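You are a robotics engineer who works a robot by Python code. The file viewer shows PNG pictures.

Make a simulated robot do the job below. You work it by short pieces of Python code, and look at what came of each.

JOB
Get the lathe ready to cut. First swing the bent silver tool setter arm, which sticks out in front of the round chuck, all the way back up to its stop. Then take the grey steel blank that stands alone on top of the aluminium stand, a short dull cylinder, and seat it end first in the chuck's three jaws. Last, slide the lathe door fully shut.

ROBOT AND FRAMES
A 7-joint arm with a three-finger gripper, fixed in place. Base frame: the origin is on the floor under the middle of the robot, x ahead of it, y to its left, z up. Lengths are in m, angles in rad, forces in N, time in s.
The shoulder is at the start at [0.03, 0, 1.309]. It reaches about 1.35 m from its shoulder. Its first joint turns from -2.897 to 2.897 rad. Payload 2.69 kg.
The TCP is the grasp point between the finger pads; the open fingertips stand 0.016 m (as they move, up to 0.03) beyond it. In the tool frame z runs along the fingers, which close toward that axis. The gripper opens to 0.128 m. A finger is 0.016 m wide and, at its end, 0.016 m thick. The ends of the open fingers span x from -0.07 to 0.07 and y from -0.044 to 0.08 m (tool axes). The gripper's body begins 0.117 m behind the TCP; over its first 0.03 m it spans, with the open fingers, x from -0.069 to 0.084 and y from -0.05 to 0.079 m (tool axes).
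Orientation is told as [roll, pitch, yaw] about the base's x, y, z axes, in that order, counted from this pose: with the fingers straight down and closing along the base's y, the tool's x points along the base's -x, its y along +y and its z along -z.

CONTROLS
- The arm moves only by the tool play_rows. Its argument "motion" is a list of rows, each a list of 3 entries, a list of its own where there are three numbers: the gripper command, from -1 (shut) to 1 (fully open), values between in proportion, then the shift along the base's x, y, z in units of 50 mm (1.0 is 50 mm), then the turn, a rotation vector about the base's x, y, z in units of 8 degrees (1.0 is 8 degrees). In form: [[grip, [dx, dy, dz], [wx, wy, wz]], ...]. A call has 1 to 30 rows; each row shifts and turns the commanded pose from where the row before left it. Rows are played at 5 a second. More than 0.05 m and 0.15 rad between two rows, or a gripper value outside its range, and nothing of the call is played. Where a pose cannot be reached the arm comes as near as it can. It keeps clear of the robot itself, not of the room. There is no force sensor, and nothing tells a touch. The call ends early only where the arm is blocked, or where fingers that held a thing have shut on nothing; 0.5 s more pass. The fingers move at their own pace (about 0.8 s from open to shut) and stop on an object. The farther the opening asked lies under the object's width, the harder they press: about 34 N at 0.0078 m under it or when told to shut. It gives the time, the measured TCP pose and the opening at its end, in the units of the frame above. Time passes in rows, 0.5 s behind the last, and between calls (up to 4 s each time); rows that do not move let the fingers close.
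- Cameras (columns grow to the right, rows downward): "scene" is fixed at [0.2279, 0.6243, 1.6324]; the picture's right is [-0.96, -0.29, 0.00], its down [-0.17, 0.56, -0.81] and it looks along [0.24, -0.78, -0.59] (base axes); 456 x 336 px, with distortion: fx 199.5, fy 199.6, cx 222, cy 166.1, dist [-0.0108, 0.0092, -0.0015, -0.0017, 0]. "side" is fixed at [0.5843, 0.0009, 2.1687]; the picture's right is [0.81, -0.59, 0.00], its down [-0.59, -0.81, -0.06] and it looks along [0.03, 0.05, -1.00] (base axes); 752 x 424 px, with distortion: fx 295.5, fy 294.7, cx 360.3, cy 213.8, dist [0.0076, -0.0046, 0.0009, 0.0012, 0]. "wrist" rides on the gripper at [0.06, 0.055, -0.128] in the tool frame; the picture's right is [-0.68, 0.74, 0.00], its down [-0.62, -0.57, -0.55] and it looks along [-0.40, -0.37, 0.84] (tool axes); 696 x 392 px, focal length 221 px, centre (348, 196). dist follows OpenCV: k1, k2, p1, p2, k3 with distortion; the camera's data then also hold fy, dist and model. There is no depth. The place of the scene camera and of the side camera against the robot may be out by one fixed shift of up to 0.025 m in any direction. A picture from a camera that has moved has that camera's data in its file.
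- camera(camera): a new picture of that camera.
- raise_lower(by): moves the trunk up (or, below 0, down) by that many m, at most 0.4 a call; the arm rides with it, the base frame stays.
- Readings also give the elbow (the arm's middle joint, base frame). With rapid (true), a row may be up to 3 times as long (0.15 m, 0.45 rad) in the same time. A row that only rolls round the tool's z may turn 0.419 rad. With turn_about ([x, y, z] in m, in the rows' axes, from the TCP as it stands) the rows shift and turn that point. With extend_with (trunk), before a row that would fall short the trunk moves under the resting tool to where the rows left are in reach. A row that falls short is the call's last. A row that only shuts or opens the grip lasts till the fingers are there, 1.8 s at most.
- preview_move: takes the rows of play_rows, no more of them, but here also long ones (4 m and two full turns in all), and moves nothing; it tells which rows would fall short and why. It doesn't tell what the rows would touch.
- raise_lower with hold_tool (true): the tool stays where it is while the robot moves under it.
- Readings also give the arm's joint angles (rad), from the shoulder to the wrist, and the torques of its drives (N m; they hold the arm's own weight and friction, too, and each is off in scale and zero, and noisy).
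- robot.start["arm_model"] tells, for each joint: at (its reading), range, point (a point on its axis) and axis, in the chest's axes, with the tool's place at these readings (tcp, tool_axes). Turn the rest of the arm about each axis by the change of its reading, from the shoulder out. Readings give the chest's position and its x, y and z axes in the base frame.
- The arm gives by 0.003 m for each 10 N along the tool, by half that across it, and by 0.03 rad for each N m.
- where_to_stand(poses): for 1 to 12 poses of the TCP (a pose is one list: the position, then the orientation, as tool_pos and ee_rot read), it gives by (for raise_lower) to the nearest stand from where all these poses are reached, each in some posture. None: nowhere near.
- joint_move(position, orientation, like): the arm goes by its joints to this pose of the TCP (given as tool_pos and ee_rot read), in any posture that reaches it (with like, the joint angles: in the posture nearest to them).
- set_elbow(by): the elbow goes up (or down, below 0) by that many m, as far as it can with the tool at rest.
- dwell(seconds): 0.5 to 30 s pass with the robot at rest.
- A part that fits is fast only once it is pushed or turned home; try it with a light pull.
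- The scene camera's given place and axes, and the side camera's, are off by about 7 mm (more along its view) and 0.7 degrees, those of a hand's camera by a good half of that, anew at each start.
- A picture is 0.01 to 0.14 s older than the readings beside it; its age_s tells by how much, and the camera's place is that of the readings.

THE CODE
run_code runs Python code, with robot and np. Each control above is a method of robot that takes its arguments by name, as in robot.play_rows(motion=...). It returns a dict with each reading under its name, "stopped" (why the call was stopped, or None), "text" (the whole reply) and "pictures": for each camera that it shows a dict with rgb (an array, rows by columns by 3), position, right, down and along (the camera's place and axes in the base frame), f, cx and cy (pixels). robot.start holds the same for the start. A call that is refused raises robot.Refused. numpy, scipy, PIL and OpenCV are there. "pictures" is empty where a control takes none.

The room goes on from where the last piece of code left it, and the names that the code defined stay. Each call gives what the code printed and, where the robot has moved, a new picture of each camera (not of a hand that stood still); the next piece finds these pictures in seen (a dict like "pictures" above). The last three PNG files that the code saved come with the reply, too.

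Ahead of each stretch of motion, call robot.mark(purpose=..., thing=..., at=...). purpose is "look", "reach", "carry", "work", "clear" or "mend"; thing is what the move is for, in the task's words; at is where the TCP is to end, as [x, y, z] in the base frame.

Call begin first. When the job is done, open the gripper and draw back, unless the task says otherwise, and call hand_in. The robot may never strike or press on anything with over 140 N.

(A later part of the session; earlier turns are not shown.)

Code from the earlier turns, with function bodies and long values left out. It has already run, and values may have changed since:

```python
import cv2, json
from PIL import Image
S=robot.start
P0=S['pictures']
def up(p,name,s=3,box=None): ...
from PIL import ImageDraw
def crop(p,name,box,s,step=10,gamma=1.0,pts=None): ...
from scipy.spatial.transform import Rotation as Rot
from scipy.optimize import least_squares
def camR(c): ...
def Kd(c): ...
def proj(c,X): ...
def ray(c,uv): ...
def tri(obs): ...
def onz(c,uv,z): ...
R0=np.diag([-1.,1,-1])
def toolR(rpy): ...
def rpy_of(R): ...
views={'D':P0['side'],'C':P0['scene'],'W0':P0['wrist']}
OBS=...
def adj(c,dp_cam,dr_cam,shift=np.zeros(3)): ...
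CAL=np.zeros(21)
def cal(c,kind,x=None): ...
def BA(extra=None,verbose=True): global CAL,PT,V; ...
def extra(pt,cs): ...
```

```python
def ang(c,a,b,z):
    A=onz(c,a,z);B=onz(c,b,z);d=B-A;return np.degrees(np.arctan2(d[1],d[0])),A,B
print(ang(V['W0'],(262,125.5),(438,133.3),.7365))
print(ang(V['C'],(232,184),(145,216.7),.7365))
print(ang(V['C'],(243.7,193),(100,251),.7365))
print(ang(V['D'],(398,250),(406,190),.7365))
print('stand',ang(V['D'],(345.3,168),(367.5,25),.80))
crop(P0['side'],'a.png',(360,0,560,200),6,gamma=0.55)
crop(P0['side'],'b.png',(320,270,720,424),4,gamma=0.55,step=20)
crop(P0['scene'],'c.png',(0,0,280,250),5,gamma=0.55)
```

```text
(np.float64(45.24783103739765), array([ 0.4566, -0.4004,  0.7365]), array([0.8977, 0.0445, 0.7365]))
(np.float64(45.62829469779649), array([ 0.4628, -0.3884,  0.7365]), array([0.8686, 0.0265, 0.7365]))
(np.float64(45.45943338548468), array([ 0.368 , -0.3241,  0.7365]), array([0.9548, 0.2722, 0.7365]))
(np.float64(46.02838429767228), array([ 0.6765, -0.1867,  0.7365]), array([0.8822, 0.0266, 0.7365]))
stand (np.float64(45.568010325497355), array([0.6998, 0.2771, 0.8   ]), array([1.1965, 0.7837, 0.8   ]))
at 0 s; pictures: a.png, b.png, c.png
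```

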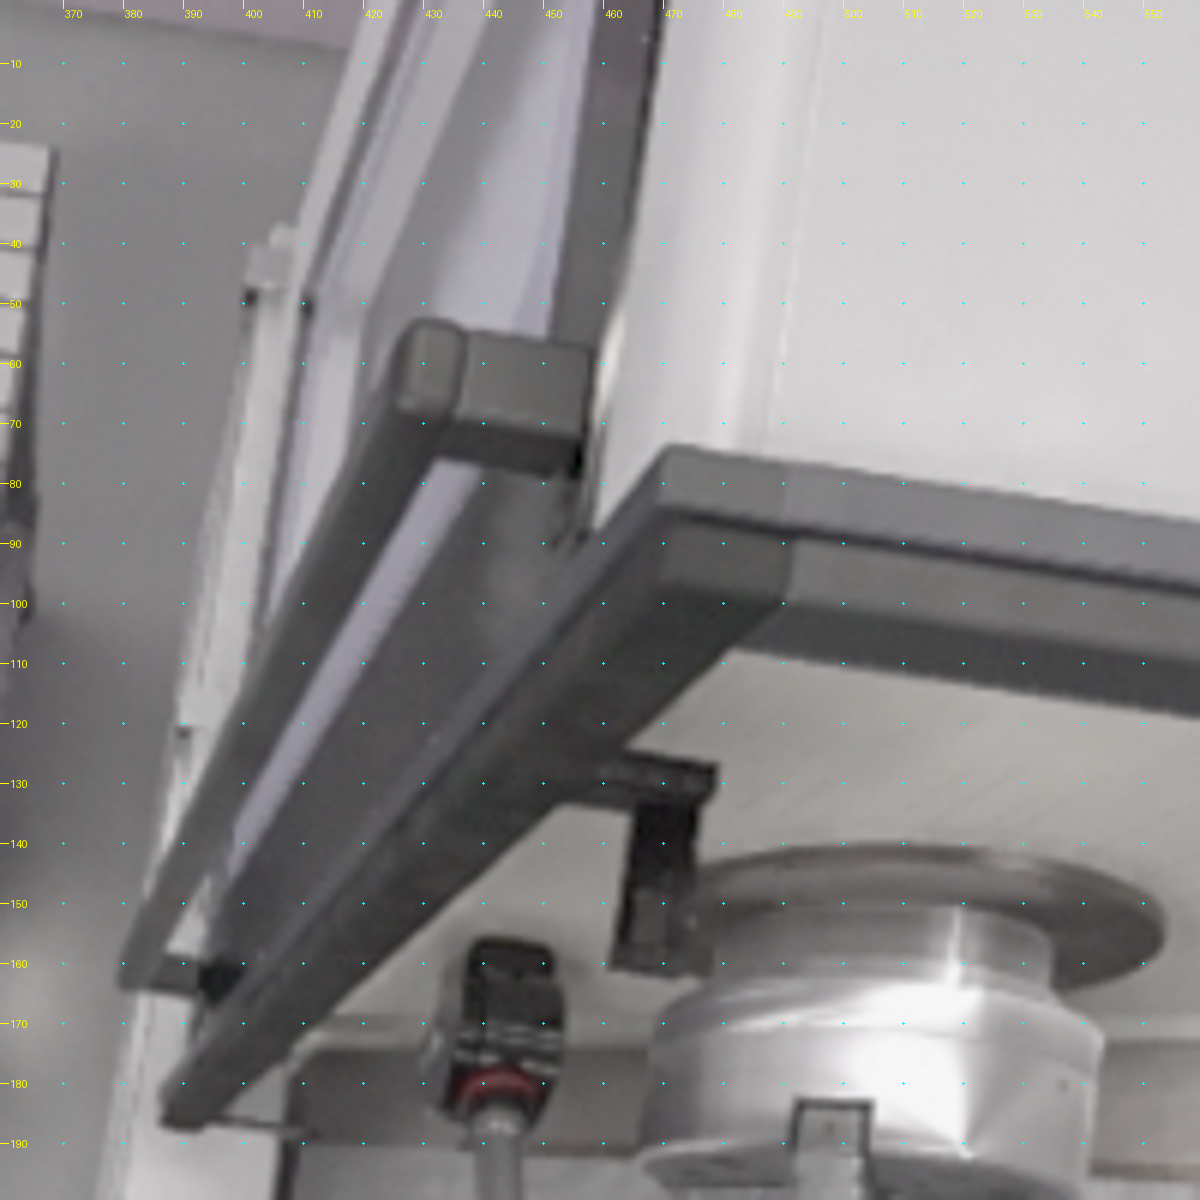

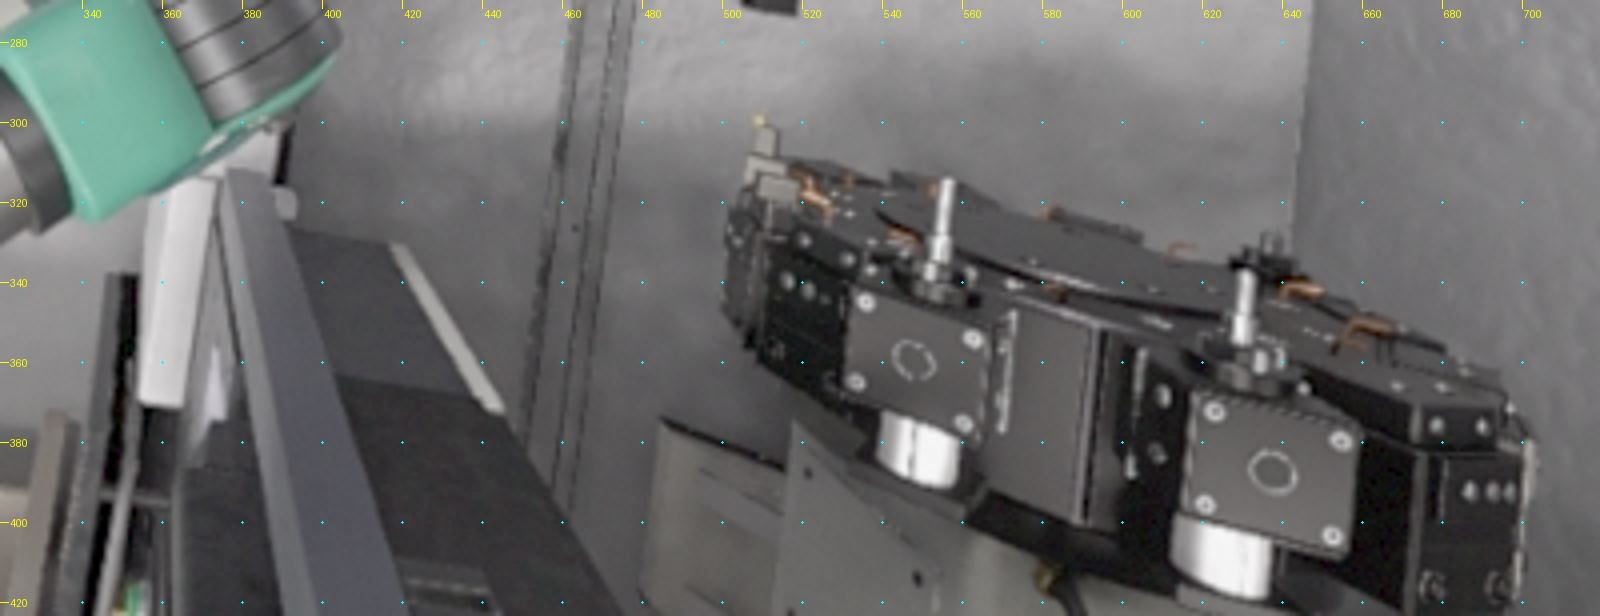

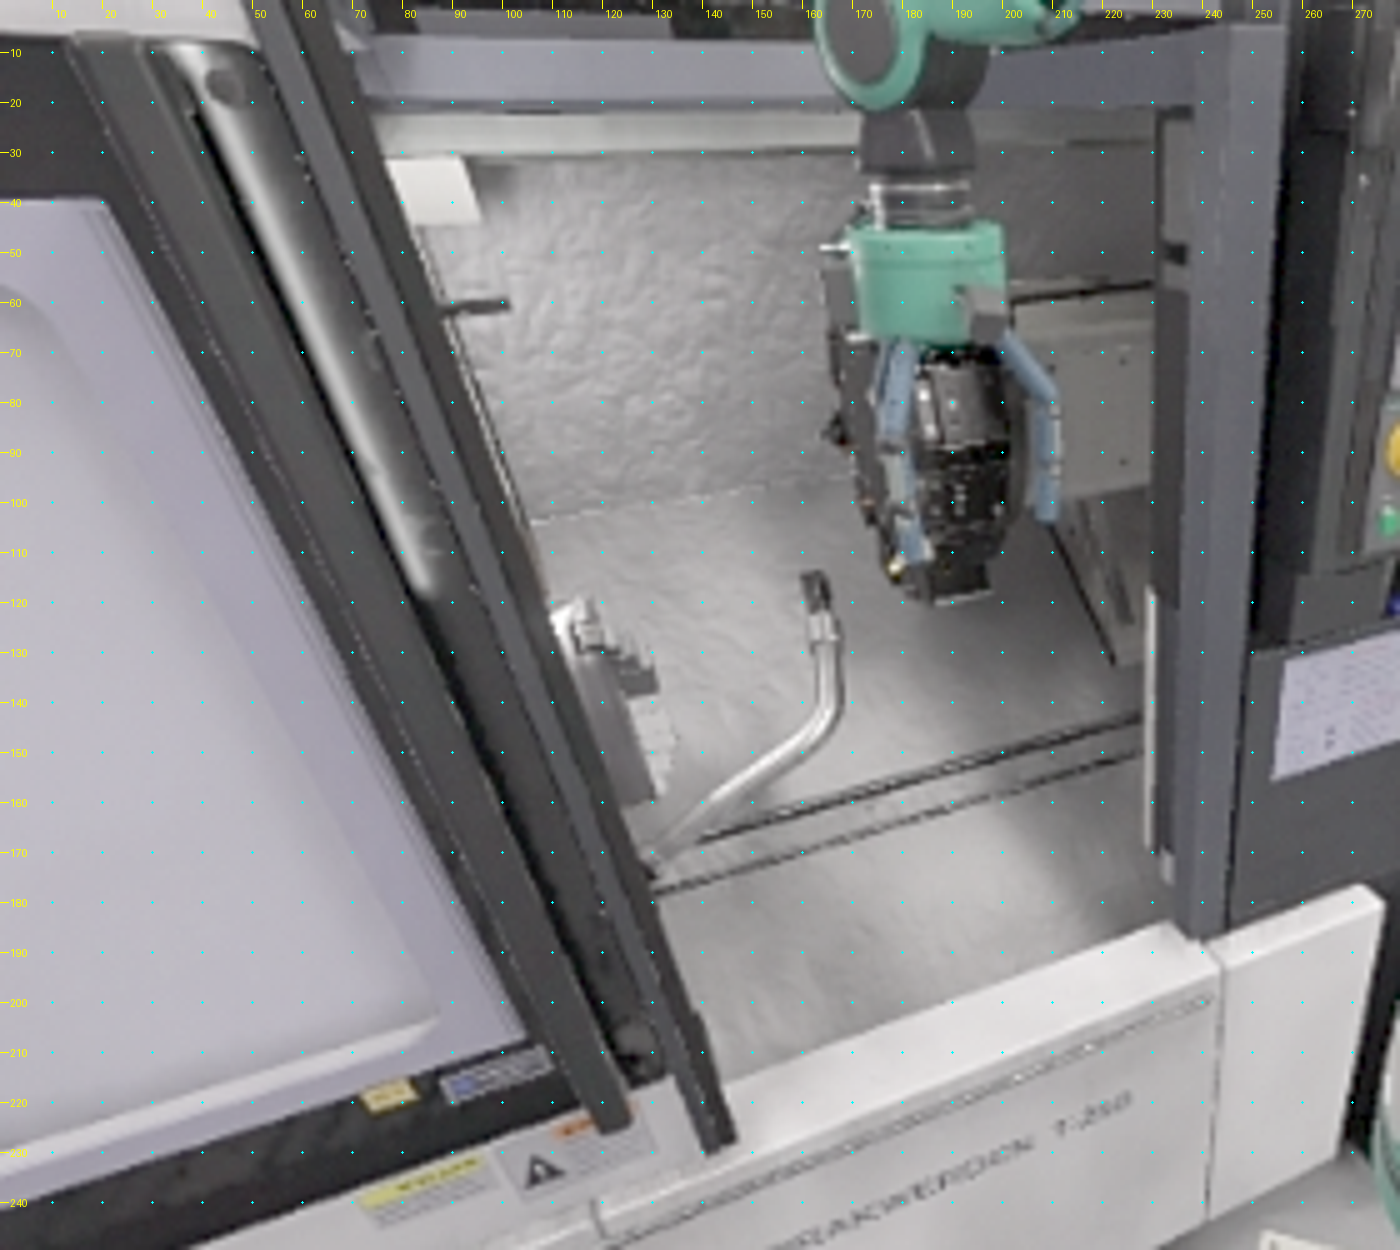

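```python
TH=np.radians(45.5-90)
RL=Rot.from_euler('z',TH).as_matrix()  # lathe->base
L=lambda X:np.array(X)@RL
B=lambda X:np.array(X)@RL.T
def t(name,**o):
    X,e=tri([(V[k],uv) for k,uv in o.items()]); print(name,L(X),e); return L(X)
for k in PT: print(k,L(PT[k]))
print('tcp',L(S['tool_pos']), 'cams',{k:L(V[k]['position']) for k in V})
t('handle top',D=(431.5,60.5),C=(20,7.5))
t('handle bottom',D=(379.5,164),C=(126,224))
t('door edge bottom',D=(386.3,187.3),C=(146.8,227.6))
t('stop end',D=(467,156),C=(101,60.5))
t('red ring',D=(442.6,181.5),W0=(452.5,196))
t('hub cap',D=(432,173.5),W0=(460,173.5))
t('tube start',D=(442.6,188),W0=(444.5,197),C=(130,171.5))
t('bend',D=(448,242),W0=(376,220.5),C=(163.5,145))
t('pillar',D=(375.5,311.5),W0=(260,109),C=(239.5,187.5))
t('tool1',D=(556.5,314),C=(169,67))
t('tool2',D=(631,337.5),C=(164,49))
for z in (1.6,1.7,1.75): print('door top',z,L(onz(V['D'],(469,97),z)),L(onz(V['D'],(751,138),z)))
```

```text
ped1 [0.2635 0.4369 0.0539]
ped2 [0.2646 0.3317 0.0499]
ped3 [0.4121 0.4375 0.0654]
ped4 [0.4123 0.3306 0.0593]
scr1 [0.0193 0.3282 0.3172]
scr2 [0.3283 0.0138 0.3171]
st0 [0.3037 0.6872 0.8009]
st1 [0.3027 0.7306 0.8011]
blank [0.1927 0.7534 0.8576]
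seam [0.4895 0.0248 0.7365]
nip [0.8517 0.6181 1.1931]
tip [0.9531 0.3558 1.1628]
collar [0.8632 0.3706 1.1346]
ins [0.9534 0.2511 1.1596]
red1 [0.0522 0.3475 0.0417]
tcp [0.4534 0.3415 1.3953] cams {'D': array([0.419 , 0.406 , 2.1771]), 'C': array([-0.2705,  0.6001,  1.6381]), 'W0': array([0.3736, 0.3373, 1.5217])}
handle top [0.4997 0.7277 1.662 ] [array([0. , 0.2]), array([-0.2, -0. ])]
handle bottom [0.4587 0.7101 0.8828] [array([-0.1,  0.3]), array([-0.3,  0. ])]
door edge bottom [0.5127 0.6347 0.7446] [array([-0.,  0.]), array([-0.,  0.])]
stop end [0.6288 0.6023 1.5265] [array([-0.3,  1.8]), array([-2.5,  0.1])]
red ring [0.7235 0.6567 0.9706] [array([0.1, 0.1]), array([ 0.1, -0. ])]
hub cap [0.6927 0.7049 0.8833] [array([-0.3, -0.3]), array([-0.2,  0.2])]
tube start [0.7231 0.6286 0.9798] [array([-0.3, -0. ]), array([-0.2,  0.2]), array([-0.3,  0.1])]
bend [0.7454 0.4184 1.0728] [array([-0.3, -1.4]), array([-0.8,  0.5]), array([0.4, 0.3])]
pillar [0.5497 0.0346 0.7358] [array([0.3, 0. ]), array([-0.9, -0.4]), array([-1.8,  0.5])]
tool1 [0.9254 0.2758 1.4347] [array([-0.,  0.]), array([-0.1,  0. ])]
tool2 [1.0411 0.2624 1.5092] [array([-0.1,  0.3]), array([-0.9,  0.1])]
door top 1.6 [0.5936 0.7031 1.6   ] [1.1561 0.7043 1.6   ]
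door top 1.7 [0.5634 0.6516 1.7   ] [1.0284 0.6526 1.7   ]
door top 1.75 [0.5482 0.6259 1.75  ] [0.9646 0.6267 1.75  ]
at 0 s; pictures: none, as the robot has not moved
```

```python
t('key end',D=(467,161.5),C=(101,60.5))
def tubeline(x,n=60):
    P1,P2,P3=x[0:3],x[3:6],x[6:9]; tl=x[9]
    d1=(P2-P1)/np.linalg.norm(P2-P1); d2=(P3-P2)/np.linalg.norm(P3-P2)
    A=P2-d1*tl;Bq=P2+d2*tl; s=np.linspace(0,1,n)[:,None]
    w=np.cos(np.arccos(d1@d2)/2)
    arc=((1-s)**2*A+2*w*s*(1-s)*P2+s*s*Bq)/((1-s)**2+2*w*s*(1-s)+s*s)
    return np.vstack([P1+(A-P1)*s,arc[1:],(Bq+(P3-Bq)*s)[1:]])
def dpoly(uv,pl):
    a=pl[:-1];b=pl[1:];d=b-a;tt=np.clip(((uv-a)*d).sum(1)/(d*d).sum(1),0,1);e=uv-(a+tt[:,None]*d);i=np.argmin((e*e).sum(1))
    return np.linalg.norm(e[i])*np.sign(d[i,0]*e[i,1]-d[i,1]*e[i,0])
CL={'D':[(442.6,190),(443.3,215),(443.7,230),(446.5,240),(452,245.5),(460,249.5),(470,253.7),(477,256.6)],
'W0':[(443,197.5),(420,204.3),(400,210.5),(385,215.5),(374,223),(367.5,232),(363.3,243)],
'C':[(131,170),(142,159.8),(155,150.8),(163,145),(165.5,138),(165,130)]}
def res(x):
    pl=B(tubeline(x)); r=[]
    for v,ps in CL.items():
        q=proj(V[v],pl); r+=[dpoly(np.array(p),q) for p in ps]
    for v,uv in dict(D=(442.6,181.5),W0=(452.5,196)).items(): r+=list(proj(V[v],B(x[:3]))[0]-uv)
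    for v,uv in OBS['collar'].items(): r+=list(proj(V[v],B(x[6:9]))[0]-uv)
    return np.array(r)
s=least_squares(res,[.7235,.6567,.97,.74,.40,1.08,.863,.37,1.135,.05],x_scale=.01)
TUBE=s.x;print(TUBE,np.round(s.fun,1))
d1=TUBE[3:6]-TUBE[:3];d2=TUBE[6:9]-TUBE[3:6];print(np.linalg.norm(d1),np.linalg.norm(d2));d1/=np.linalg.norm(d1);d2/=np.linalg.norm(d2);print(d1,d2,np.degrees(np.arccos(d1@d2)),np.cross(d1,d2))
crop(P0['wrist'],'a.png',(430,160,500,220),16,gamma=0.45,step=5)
crop(P0['side'],'b.png',(420,148,465,198),20,gamma=0.45,step=5)
```

```text
key end [0.6308 0.5943 1.5258] [array([ 0. , -0.1]), array([ 0.1, -0. ])]
[0.7222 0.6562 0.9704 0.7287 0.4065 1.0869 0.8639 0.3706 1.1338 0.0487] [-0.1 -0.2 -0.2 -0.1 -0.3 -0.3 -0.1 -0.1  0.8  0.8  0.5  0.1  0.2  0.3
  0.4 -0.  -1.7 -1.2 -0.3 -0.3  0.  -0.3  0.2  0.  -0.4  0.1  0.4  0.4
 -0.   0.3  0.2]
0.27553824503884033 0.14750845952704786
[ 0.0238 -0.906   0.4225] [ 0.9162 -0.2436  0.3181] 67.85526478762898 [-0.1852  0.3796  0.8243]
at 0 s; pictures: a.png, b.png
```

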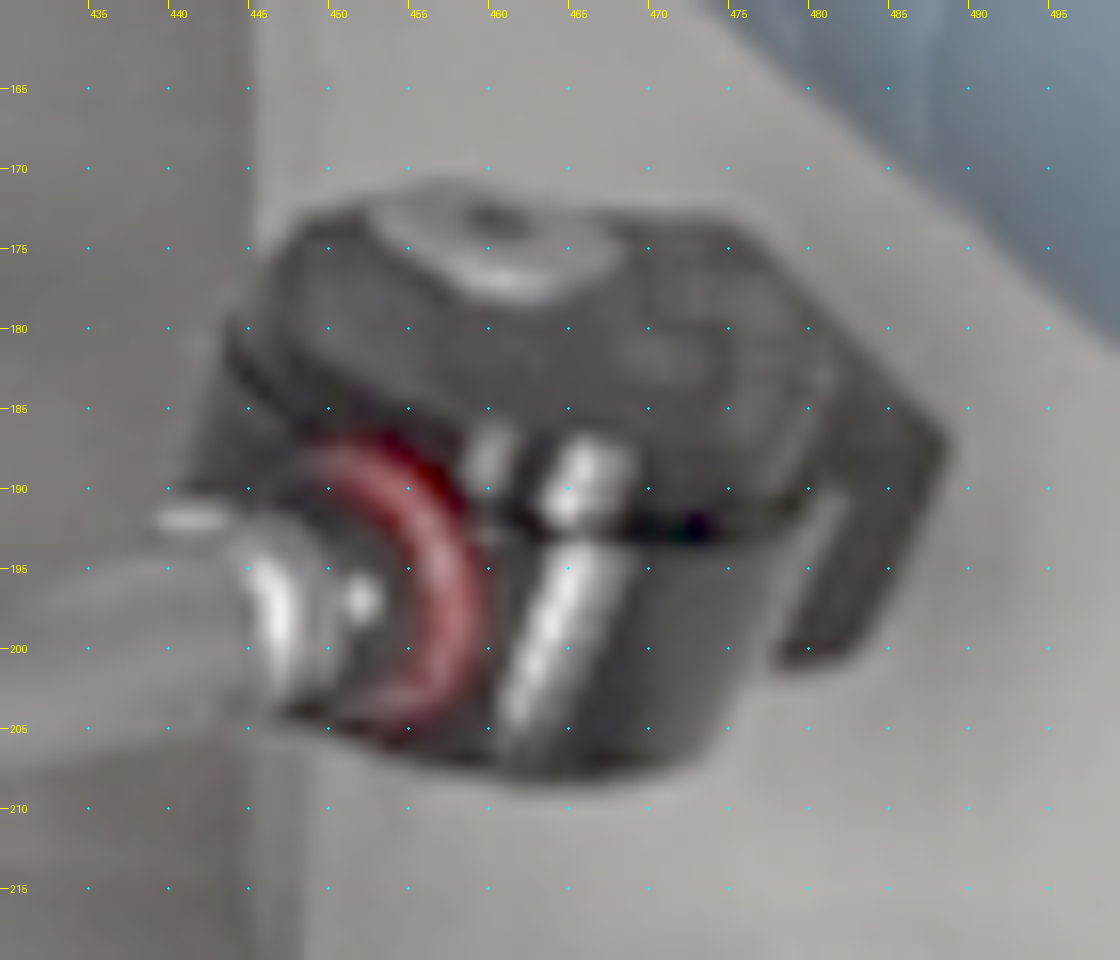

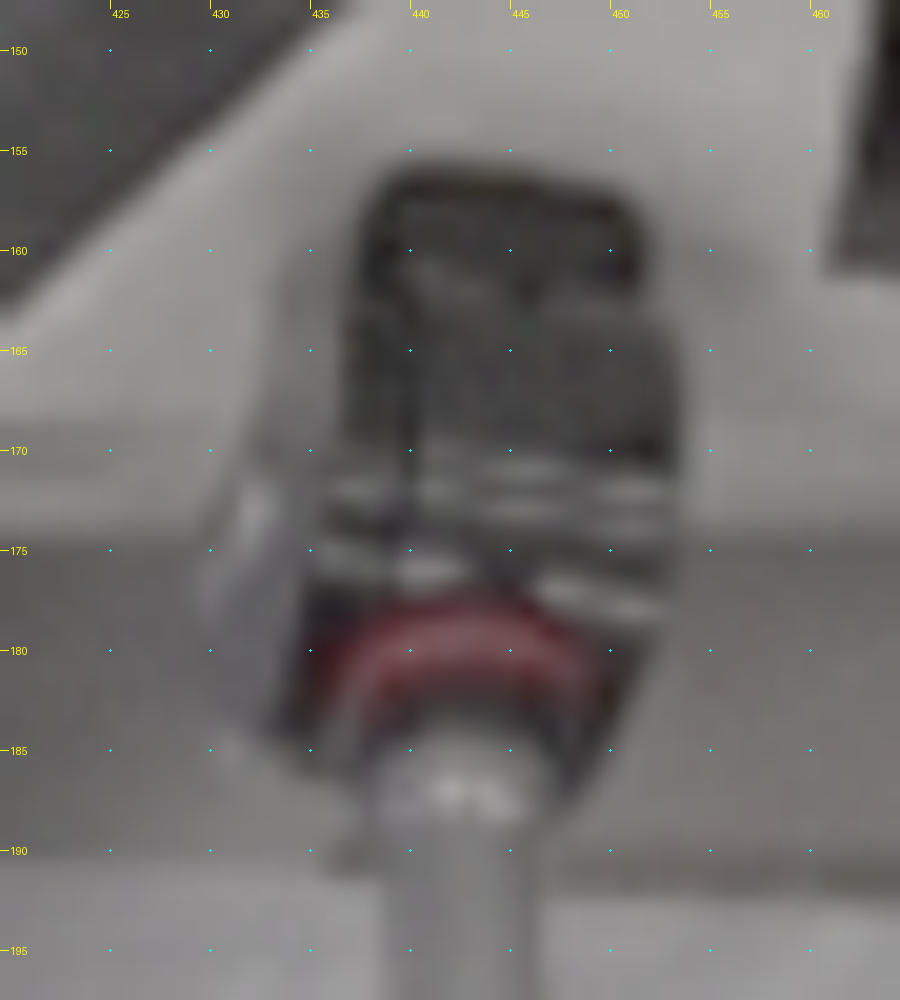

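```python
def onp(c,uv,ax,val):
    r=L(ray(c,uv));p=L(c['position']);return p+r*(val-p[ax])/r[ax]
for a in (.67,.675,.68,.685,.69): print(a,onp(V['W0'],(460.5,173.3),0,a),onp(V['D'],(431,175.5),0,a))
t('plate corner front',D=(438.5,156),W0=(489,187))
t('plate corner back',D=(451.5,157.5),W0=(483,201))
# chuck face circle & wall ring
def circ(cn,r,n=200):
    a=np.linspace(0,2*np.pi,n);return np.stack([cn[0]+r*np.cos(a),cn[1]+0*a,cn[2]+r*np.sin(a)],1)
def fitcirc(o,x0):
    def res(x):
        r=[]
        for v,ps in o.items():
            q=proj(V[v],B(circ(x[:3],x[3]))); r+=[dpoly(np.array(p,float),q) for p in ps]
        return np.array(r)
    s=least_squares(res,x0,x_scale=.01);print(s.x,np.round(s.fun,1));return s.x
fitcirc({'W0':[(467,228.5),(474,223),(482,221),(495,224),(507,234),(516,248),(479,316.5),(487,323.5),(499,327),(508,325)],'D':[(477,145.5),(490,141.7),(510,140),(530,142),(545,147),(554,155),(549,161.5),(537,164.5)]},[.92,.75,1.07,.17])
fitcirc({'W0':[(430,228),(437,230),(444,241),(449,256),(452,275),(451,298),(447,310),(441,315),(433,311),(425,298)],'D':[(466.5,194),(475,191.8),(488,191),(510,193),(525,195),(538,200)]},[.92,.6,1.07,.125])
```

```text
0.67 [0.67   0.6821 0.9259] [0.67   0.6718 0.9834]
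0.675 [0.675  0.6879 0.9158] [0.675  0.6771 0.9596]
0.68 [0.68   0.6937 0.9058] [0.68   0.6824 0.9358]
0.685 [0.685  0.6995 0.8957] [0.685  0.6877 0.912 ]
0.69 [0.69   0.7054 0.8857] [0.69   0.693  0.8882]
plate corner front [0.6965 0.7639 0.9554] [array([0.2, 0.2]), array([ 0.1, -0.1])]
plate corner back [0.7508 0.768  0.9509] [array([-0.1, -0.1]), array([-0.1,  0.1])]
[0.9187 0.7708 1.0787 0.1515] [ 0.1 -0.5 -0.8  0.   0.7  0.9  0.4  0.5 -0.4 -0.8 -1.   0.4  1.3  0.9
 -0.6 -0.5  1.6  1.2]
[0.9061 0.6036 1.092  0.1208] [ 0.2  0.4 -0.1 -0.1  0.2  0.3  0.4 -0.1 -0.9 -0.2 -1.2 -0.5  0.  -0.5
 -0.1  0.5]
at 0 s; pictures: none, as the robot has not moved
```

```python
from scipy.spatial.transform import Slerp, RotationSpline
from scipy.interpolate import CubicSpline, PchipInterpolator
nrm=lambda v:np.array(v,float)/np.linalg.norm(v)
def gcmd(o): return float(np.clip(o/0.064-1,-1,1))
# commanded pose, lathe axes
CP=L(S['tool_pos']); CR=RL.T@toolR(S['ee_rot']); CG=0.128
def rows_from(poses):
    p,R=CP.copy(),CR.copy(); rows=[]
    for q,Q,g in poses:
        rows.append([gcmd(g),(B(q-p)/0.05).tolist(),(B(Rot.from_matrix(Q@R.T).as_rotvec())/np.radians(8)).tolist()]); p,R=q,Q
    return rows
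def path(wps,v=0.04,w=0.12,ease=(True,True),start=None):
    wps=[start or (CP,CR,CG)]+list(wps)
    ps=np.array([x[0] for x in wps]);Rs=Rot.from_matrix([x[1] for x in wps]);gs=[x[2] for x in wps]
    dd=[max(np.linalg.norm(ps[i+1]-ps[i])/v,(Rs[i+1]*Rs[i].inv()).magnitude()/w,1e-3) for i in range(len(ps)-1)]
    T=np.r_[0,np.cumsum(dd)]
    fp=PchipInterpolator(T,ps); fr=Slerp(T,Rs)
    u=np.linspace(0,T[-1],600);Pu=fp(u);Ru=fr(u)
    c=np.r_[0,np.cumsum(np.maximum(np.linalg.norm(np.diff(Pu,axis=0),axis=1)/v,(Ru[1:]*Ru[:-1].inv()).magnitude()/w))]
    n=1
    while True:
        k=np.arange(n); st=np.ones(n)
        if ease[0]: st=np.minimum(st,(k+1)/2.5)
        if ease[1]: st=np.minimum(st,(n-k)/3.)
        if st.sum()>=c[-1]: break
        n+=1
    uu=np.clip(np.interp(np.cumsum(st)/st.sum()*c[-1],c,u),0,T[-1])
    return [(fp(x),fr(x).as_matrix(),float(np.interp(x,T,gs))) for x in uu]
LOG=[]
def show(r):
    global MP,MR
    MP=L(r['tool_pos']);MR=RL.T@toolR(r['ee_rot'])
    print('t',r['time_s'],'stopped',r['stopped'],'tcp',MP,'err mm',np.round((MP-CP)*1e3,1),'rot err',Rot.from_matrix(MR@CR.T).as_rotvec(),'gap',r['finger_gap'])
    print(' q',r['joint angles'],'tau',r['joint torques'],'elbow',L(r['elbow']),'chest z',r['chest position'][2]); LOG.append(r)
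def play(poses,**kw):
    global CP,CR,CG
    r=robot.play_rows(motion=rows_from(poses),**kw)
    CP,CR,CG=np.array(poses[-1][0]),np.array(poses[-1][1]),poses[-1][2]
    show(r)
    if r['stopped']: print(r['text'])
    return r
def prev(poses): print(len(poses),robot.preview_move(motion=rows_from(poses))['text'])
# wrist camera in tool frame
_R=toolR(S['ee_rot']); WP=_R.T@(P0['wrist']['position']-S['tool_pos']); WR=camR(P0['wrist'])@_R
def wcam(p,R):
    Rb=RL@R; M=WR@Rb.T
    return dict(position=B(p)+Rb@WP,right=M[0],down=M[1],along=M[2],f=220.6,cx=348.,cy=196.)
HUB=np.array([.722,.695,.945])
G0=TUBE[3:6]+d2*0.088
def setpose(th,phi,back=0,yoff=0.007):
    Q=Rot.from_rotvec([-np.radians(th),0,0]).as_matrix()
    g=HUB+Q@(G0-HUB); d=Q@d2; f=np.radians(phi)
    z=np.array([0,np.cos(f),-np.sin(f)]); z[0]=-(z@d)/d[0]; z=nrm(z); x=-d; y=np.cross(z,x)
    return g-back*z-yoff*y,np.stack([x,y,z],1)
p,R=setpose(0,42,0.07,0.012); print(p,R,'wrist',p-0.28*R[:,2])
c=wcam(p,R); print(L(c['position']),proj(c,B([HUB,[.91,.6,1.08],G0,[.953,.356,1.163]])))
ps=path([(p,R,0.115)]); prev(ps)
```

```text
[0.7825 0.329  1.1492] [[-0.9162 -0.0674  0.395 ]
 [ 0.2436  0.6889  0.6827]
 [-0.3181  0.7218 -0.6147]] wrist [0.6719 0.1379 1.3214]
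[0.6734 0.2941 1.2474] [[306.5823 -69.0694]
 [421.0998  63.5729]
 [358.7452 145.4951]
 [443.8492 229.5388]]
13 every row is in reach
at 0 s; pictures: scene, wrist, side
```

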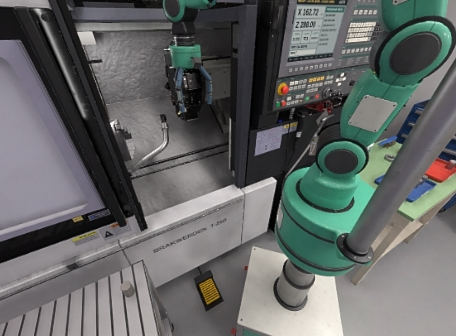

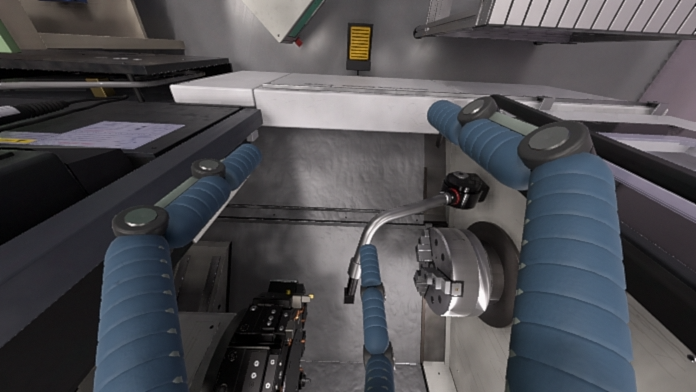

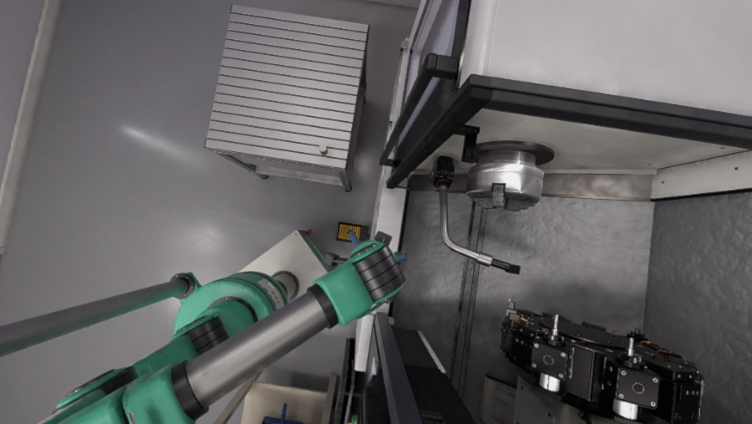

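```python
t('label corner',W0=(184,125),C=(254.3,155.5))
t('label corner2',W0=(134,149),C=(256.5,131.5))
t('seam top',W0=(254.5,105.5),C=(241,188.5))
for uv in [(236,100),(238,20),(236,150)]: print(onp(V['C'],uv,1,0.035))
for uv in [(375.5,311.5),(394,424),(388,313),(421,424)]: print(onp(V['D'],uv,1,0.035))
for uv in [(260,109),(0,250),(262,123),(0,345)]: print(onp(V['W0'],uv,1,0.035))
p,R=setpose(0,50,0.07,0.012); print(p,'wrist',p-0.28*R[:,2])
ps=path([(p,R,0.115)])
for q,Q,g in ps:
    c=wcam(q,Q); print(q,q-.28*Q[:,2],np.round(proj(c,B([HUB,[.91,.6,1.08],G0]))).ravel())
```

```text
label corner [ 0.5458 -0.0751  0.9626] [array([ 0.1, -0. ]), array([ 0.2, -0.1])]
label corner2 [ 0.5456 -0.0685  1.1251] [array([-0.1,  0. ]), array([-0.3,  0.3])]
seam top [0.5418 0.0169 0.7282] [array([-0.2, -0. ]), array([-0.5,  0.2])]
[0.6094 0.035  1.3046]
[0.6155 0.035  1.641 ]
[0.5896 0.035  1.0111]
[0.5481 0.035  0.7378]
[0.5424 0.035  1.5623]
[0.6092 0.035  0.73  ]
[0.5996 0.035  1.5485]
[0.5522 0.035  0.7298]
[0.5317 0.035  1.3884]
[0.5983 0.035  0.7338]
[0.6038 0.035  1.4337]
[0.7815 0.3346 1.1564] wrist [0.6695 0.1697 1.3529]
[0.4663 0.3413 1.3859] [0.4649 0.3324 1.6658] [461. 184. 432. 262. 362. 248.]
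[0.492  0.3407 1.3672] [0.4869 0.3143 1.6459] [461. 167. 438. 250. 365. 243.]
[0.5242 0.34   1.3438] [0.5128 0.2922 1.6194] [459. 145. 445. 235. 369. 236.]
[0.5564 0.3394 1.3203] [0.5369 0.2711 1.5912] [455. 122. 451. 218. 371. 228.]
[0.5885 0.3387 1.2969] [0.5595 0.2512 1.5613] [448.  98. 454. 200. 373. 220.]
[0.6207 0.338  1.2735] [0.5805 0.2327 1.5298] [438.  72. 457. 180. 374. 211.]
[0.6529 0.3373 1.2501] [0.6003 0.2159 1.4968] [425.  44. 458. 159. 374. 200.]
[0.685  0.3366 1.2266] [0.6188 0.201  1.4625] [408.  15. 456. 136. 373. 189.]
[0.7172 0.336  1.2032] [0.6364 0.1883 1.4269] [387. -19. 453. 110. 370. 177.]
[0.7494 0.3353 1.1798] [0.6532 0.1778 1.3904] [359. -56. 448.  82. 365. 163.]
[0.7708 0.3348 1.1642] [0.6641 0.1721 1.3655] [336. -85. 442.  61. 361. 152.]
[0.7815 0.3346 1.1564] [0.6695 0.1697 1.3529] [ 322. -101.  439.   50.  359.  145.]
at 0 s; pictures: none, as the robot has not moved
```

```python
robot.mark(purpose='reach',thing='tool setter arm',at=B(setpose(0,50)[0]).tolist())
POSE={'W0':(L(S['tool_pos']),CR.copy())}
def snap(name):
    r=robot.camera(camera='wrist'); views[name]=r['pictures']['wrist']; V[name]=cal(views[name],'W'); POSE[name]=(MP.copy(),MR.copy()); return views[name]
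mid=ps[5]
r=play(path([(mid[0],mid[1],0.128)]))
snap('W1'); D1=robot.camera(camera='side')['pictures']['side']; C1=robot.camera(camera='scene')['pictures']['scene']
if not r['stopped']:
    r=play(path([(p,R,0.105)])); snap('W2')
    up(views['W1'],'a.png',2.4); up(views['W2'],'b.png',2.4)
```

```text
t 1.9 stopped None tcp [0.6194 0.338  1.2727] err mm [-1.3  0.  -0.8] rot err [-0.0023  0.0055  0.0014] gap 0.1281
 q [0.414, -0.031, 0.548, 1.707, 0.487, 0.7, -0.309] tau [0.21, -29.26, -25.22, -16.86, 0.17, -0.22, -0.36] elbow [0.177  0.0825 1.8063] chest z 1.3091
t 3.9 stopped None tcp [0.7819 0.3333 1.1576] err mm [ 0.3 -1.3  1.2] rot err [-0.0012  0.0031 -0.0021] gap 0.1061
 q [0.552, 0.113, 0.876, 1.405, 1.375, 0.515, -0.817] tau [-0.49, -36.54, -29.2, -15.75, 0.5, 0.54, -0.41] elbow [0.3015 0.0872 1.6971] chest z 1.3091
at 4 s; pictures: scene, wrist, side, a.png, b.png
```

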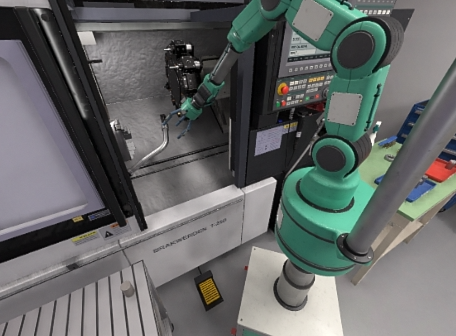

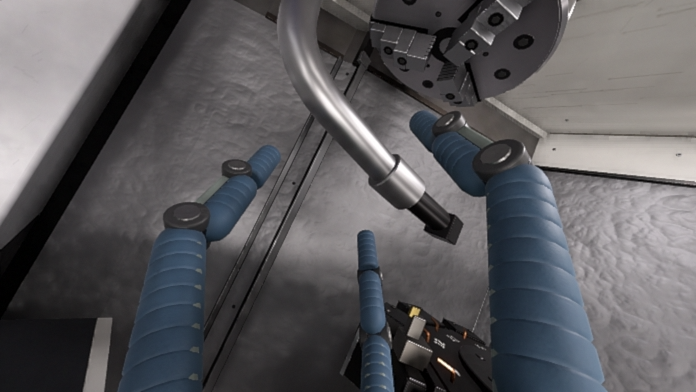

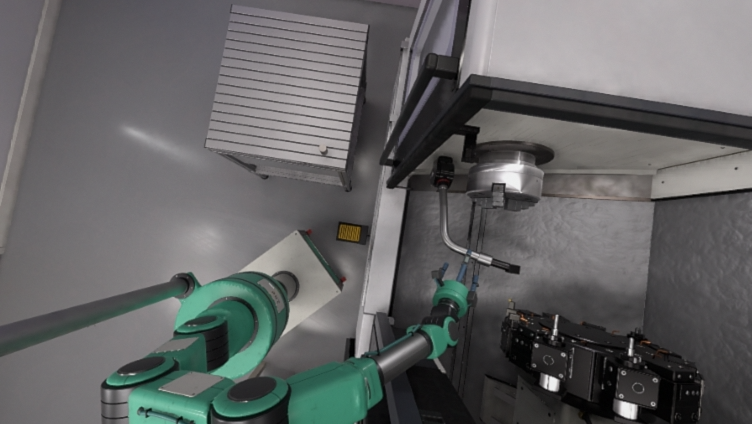

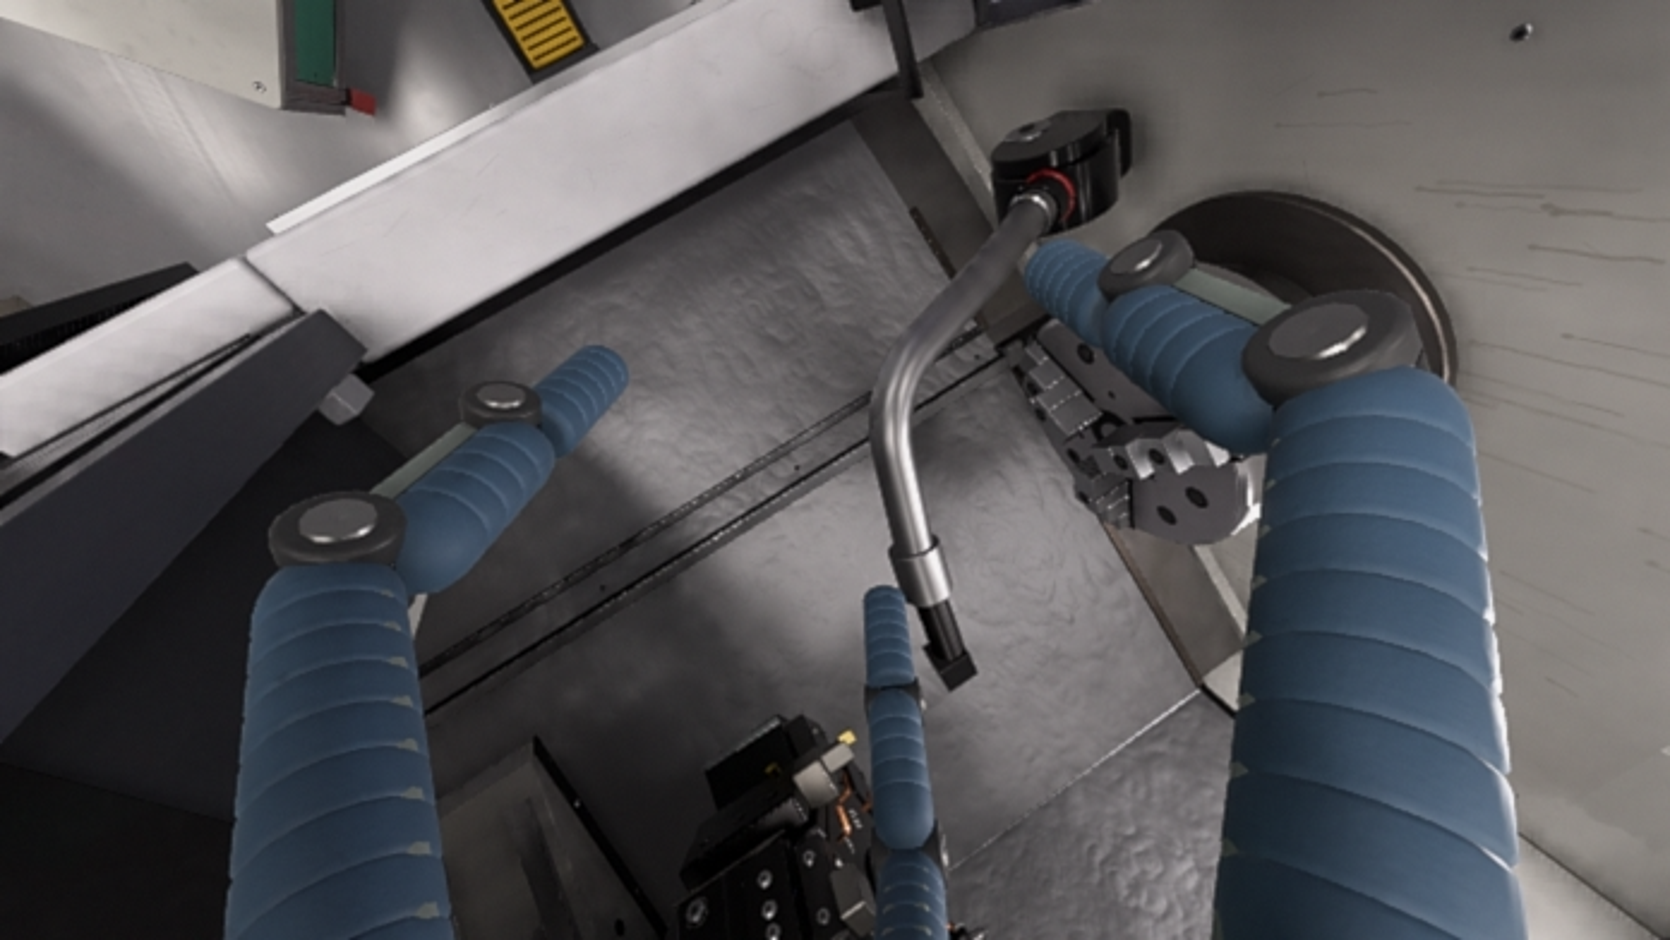

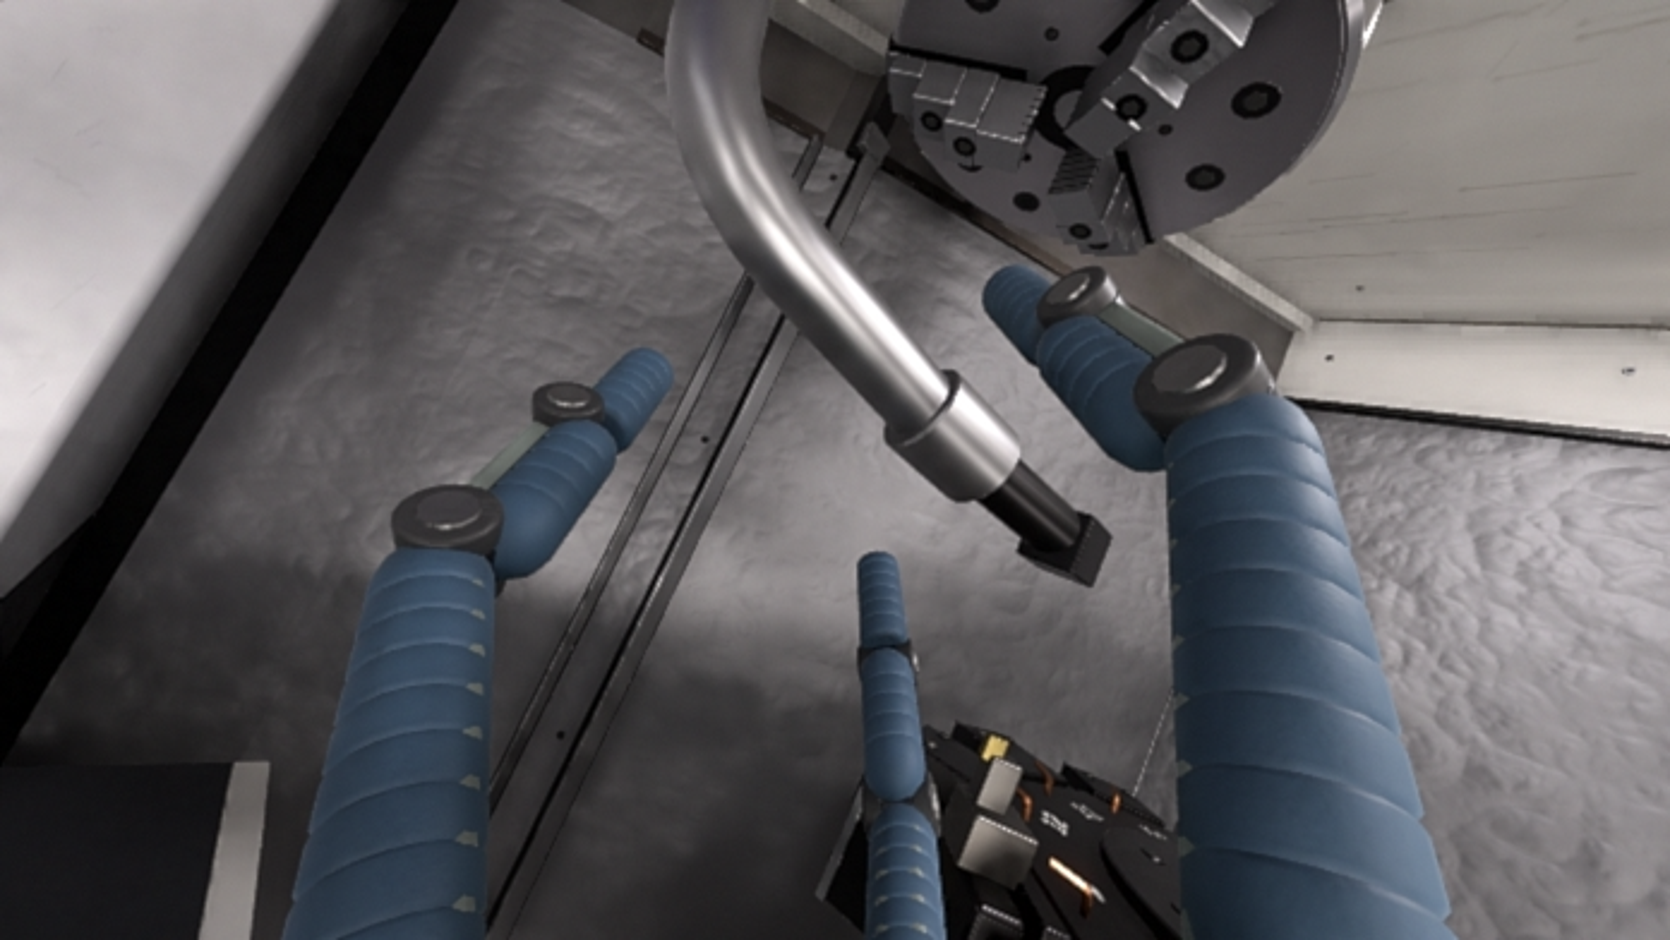

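```python
D2=seen['side'];C2=seen['scene']
crop(views['W1'],'a.png',(400,35,485,110),14,gamma=0.5,step=5)
crop(views['W1'],'b.png',(360,125,540,295),7,gamma=0.7)
crop(views['W2'],'c.png',(330,0,590,160),6,gamma=0.7)
```

```text
at 4 s; pictures: a.png, b.png, c.png
```

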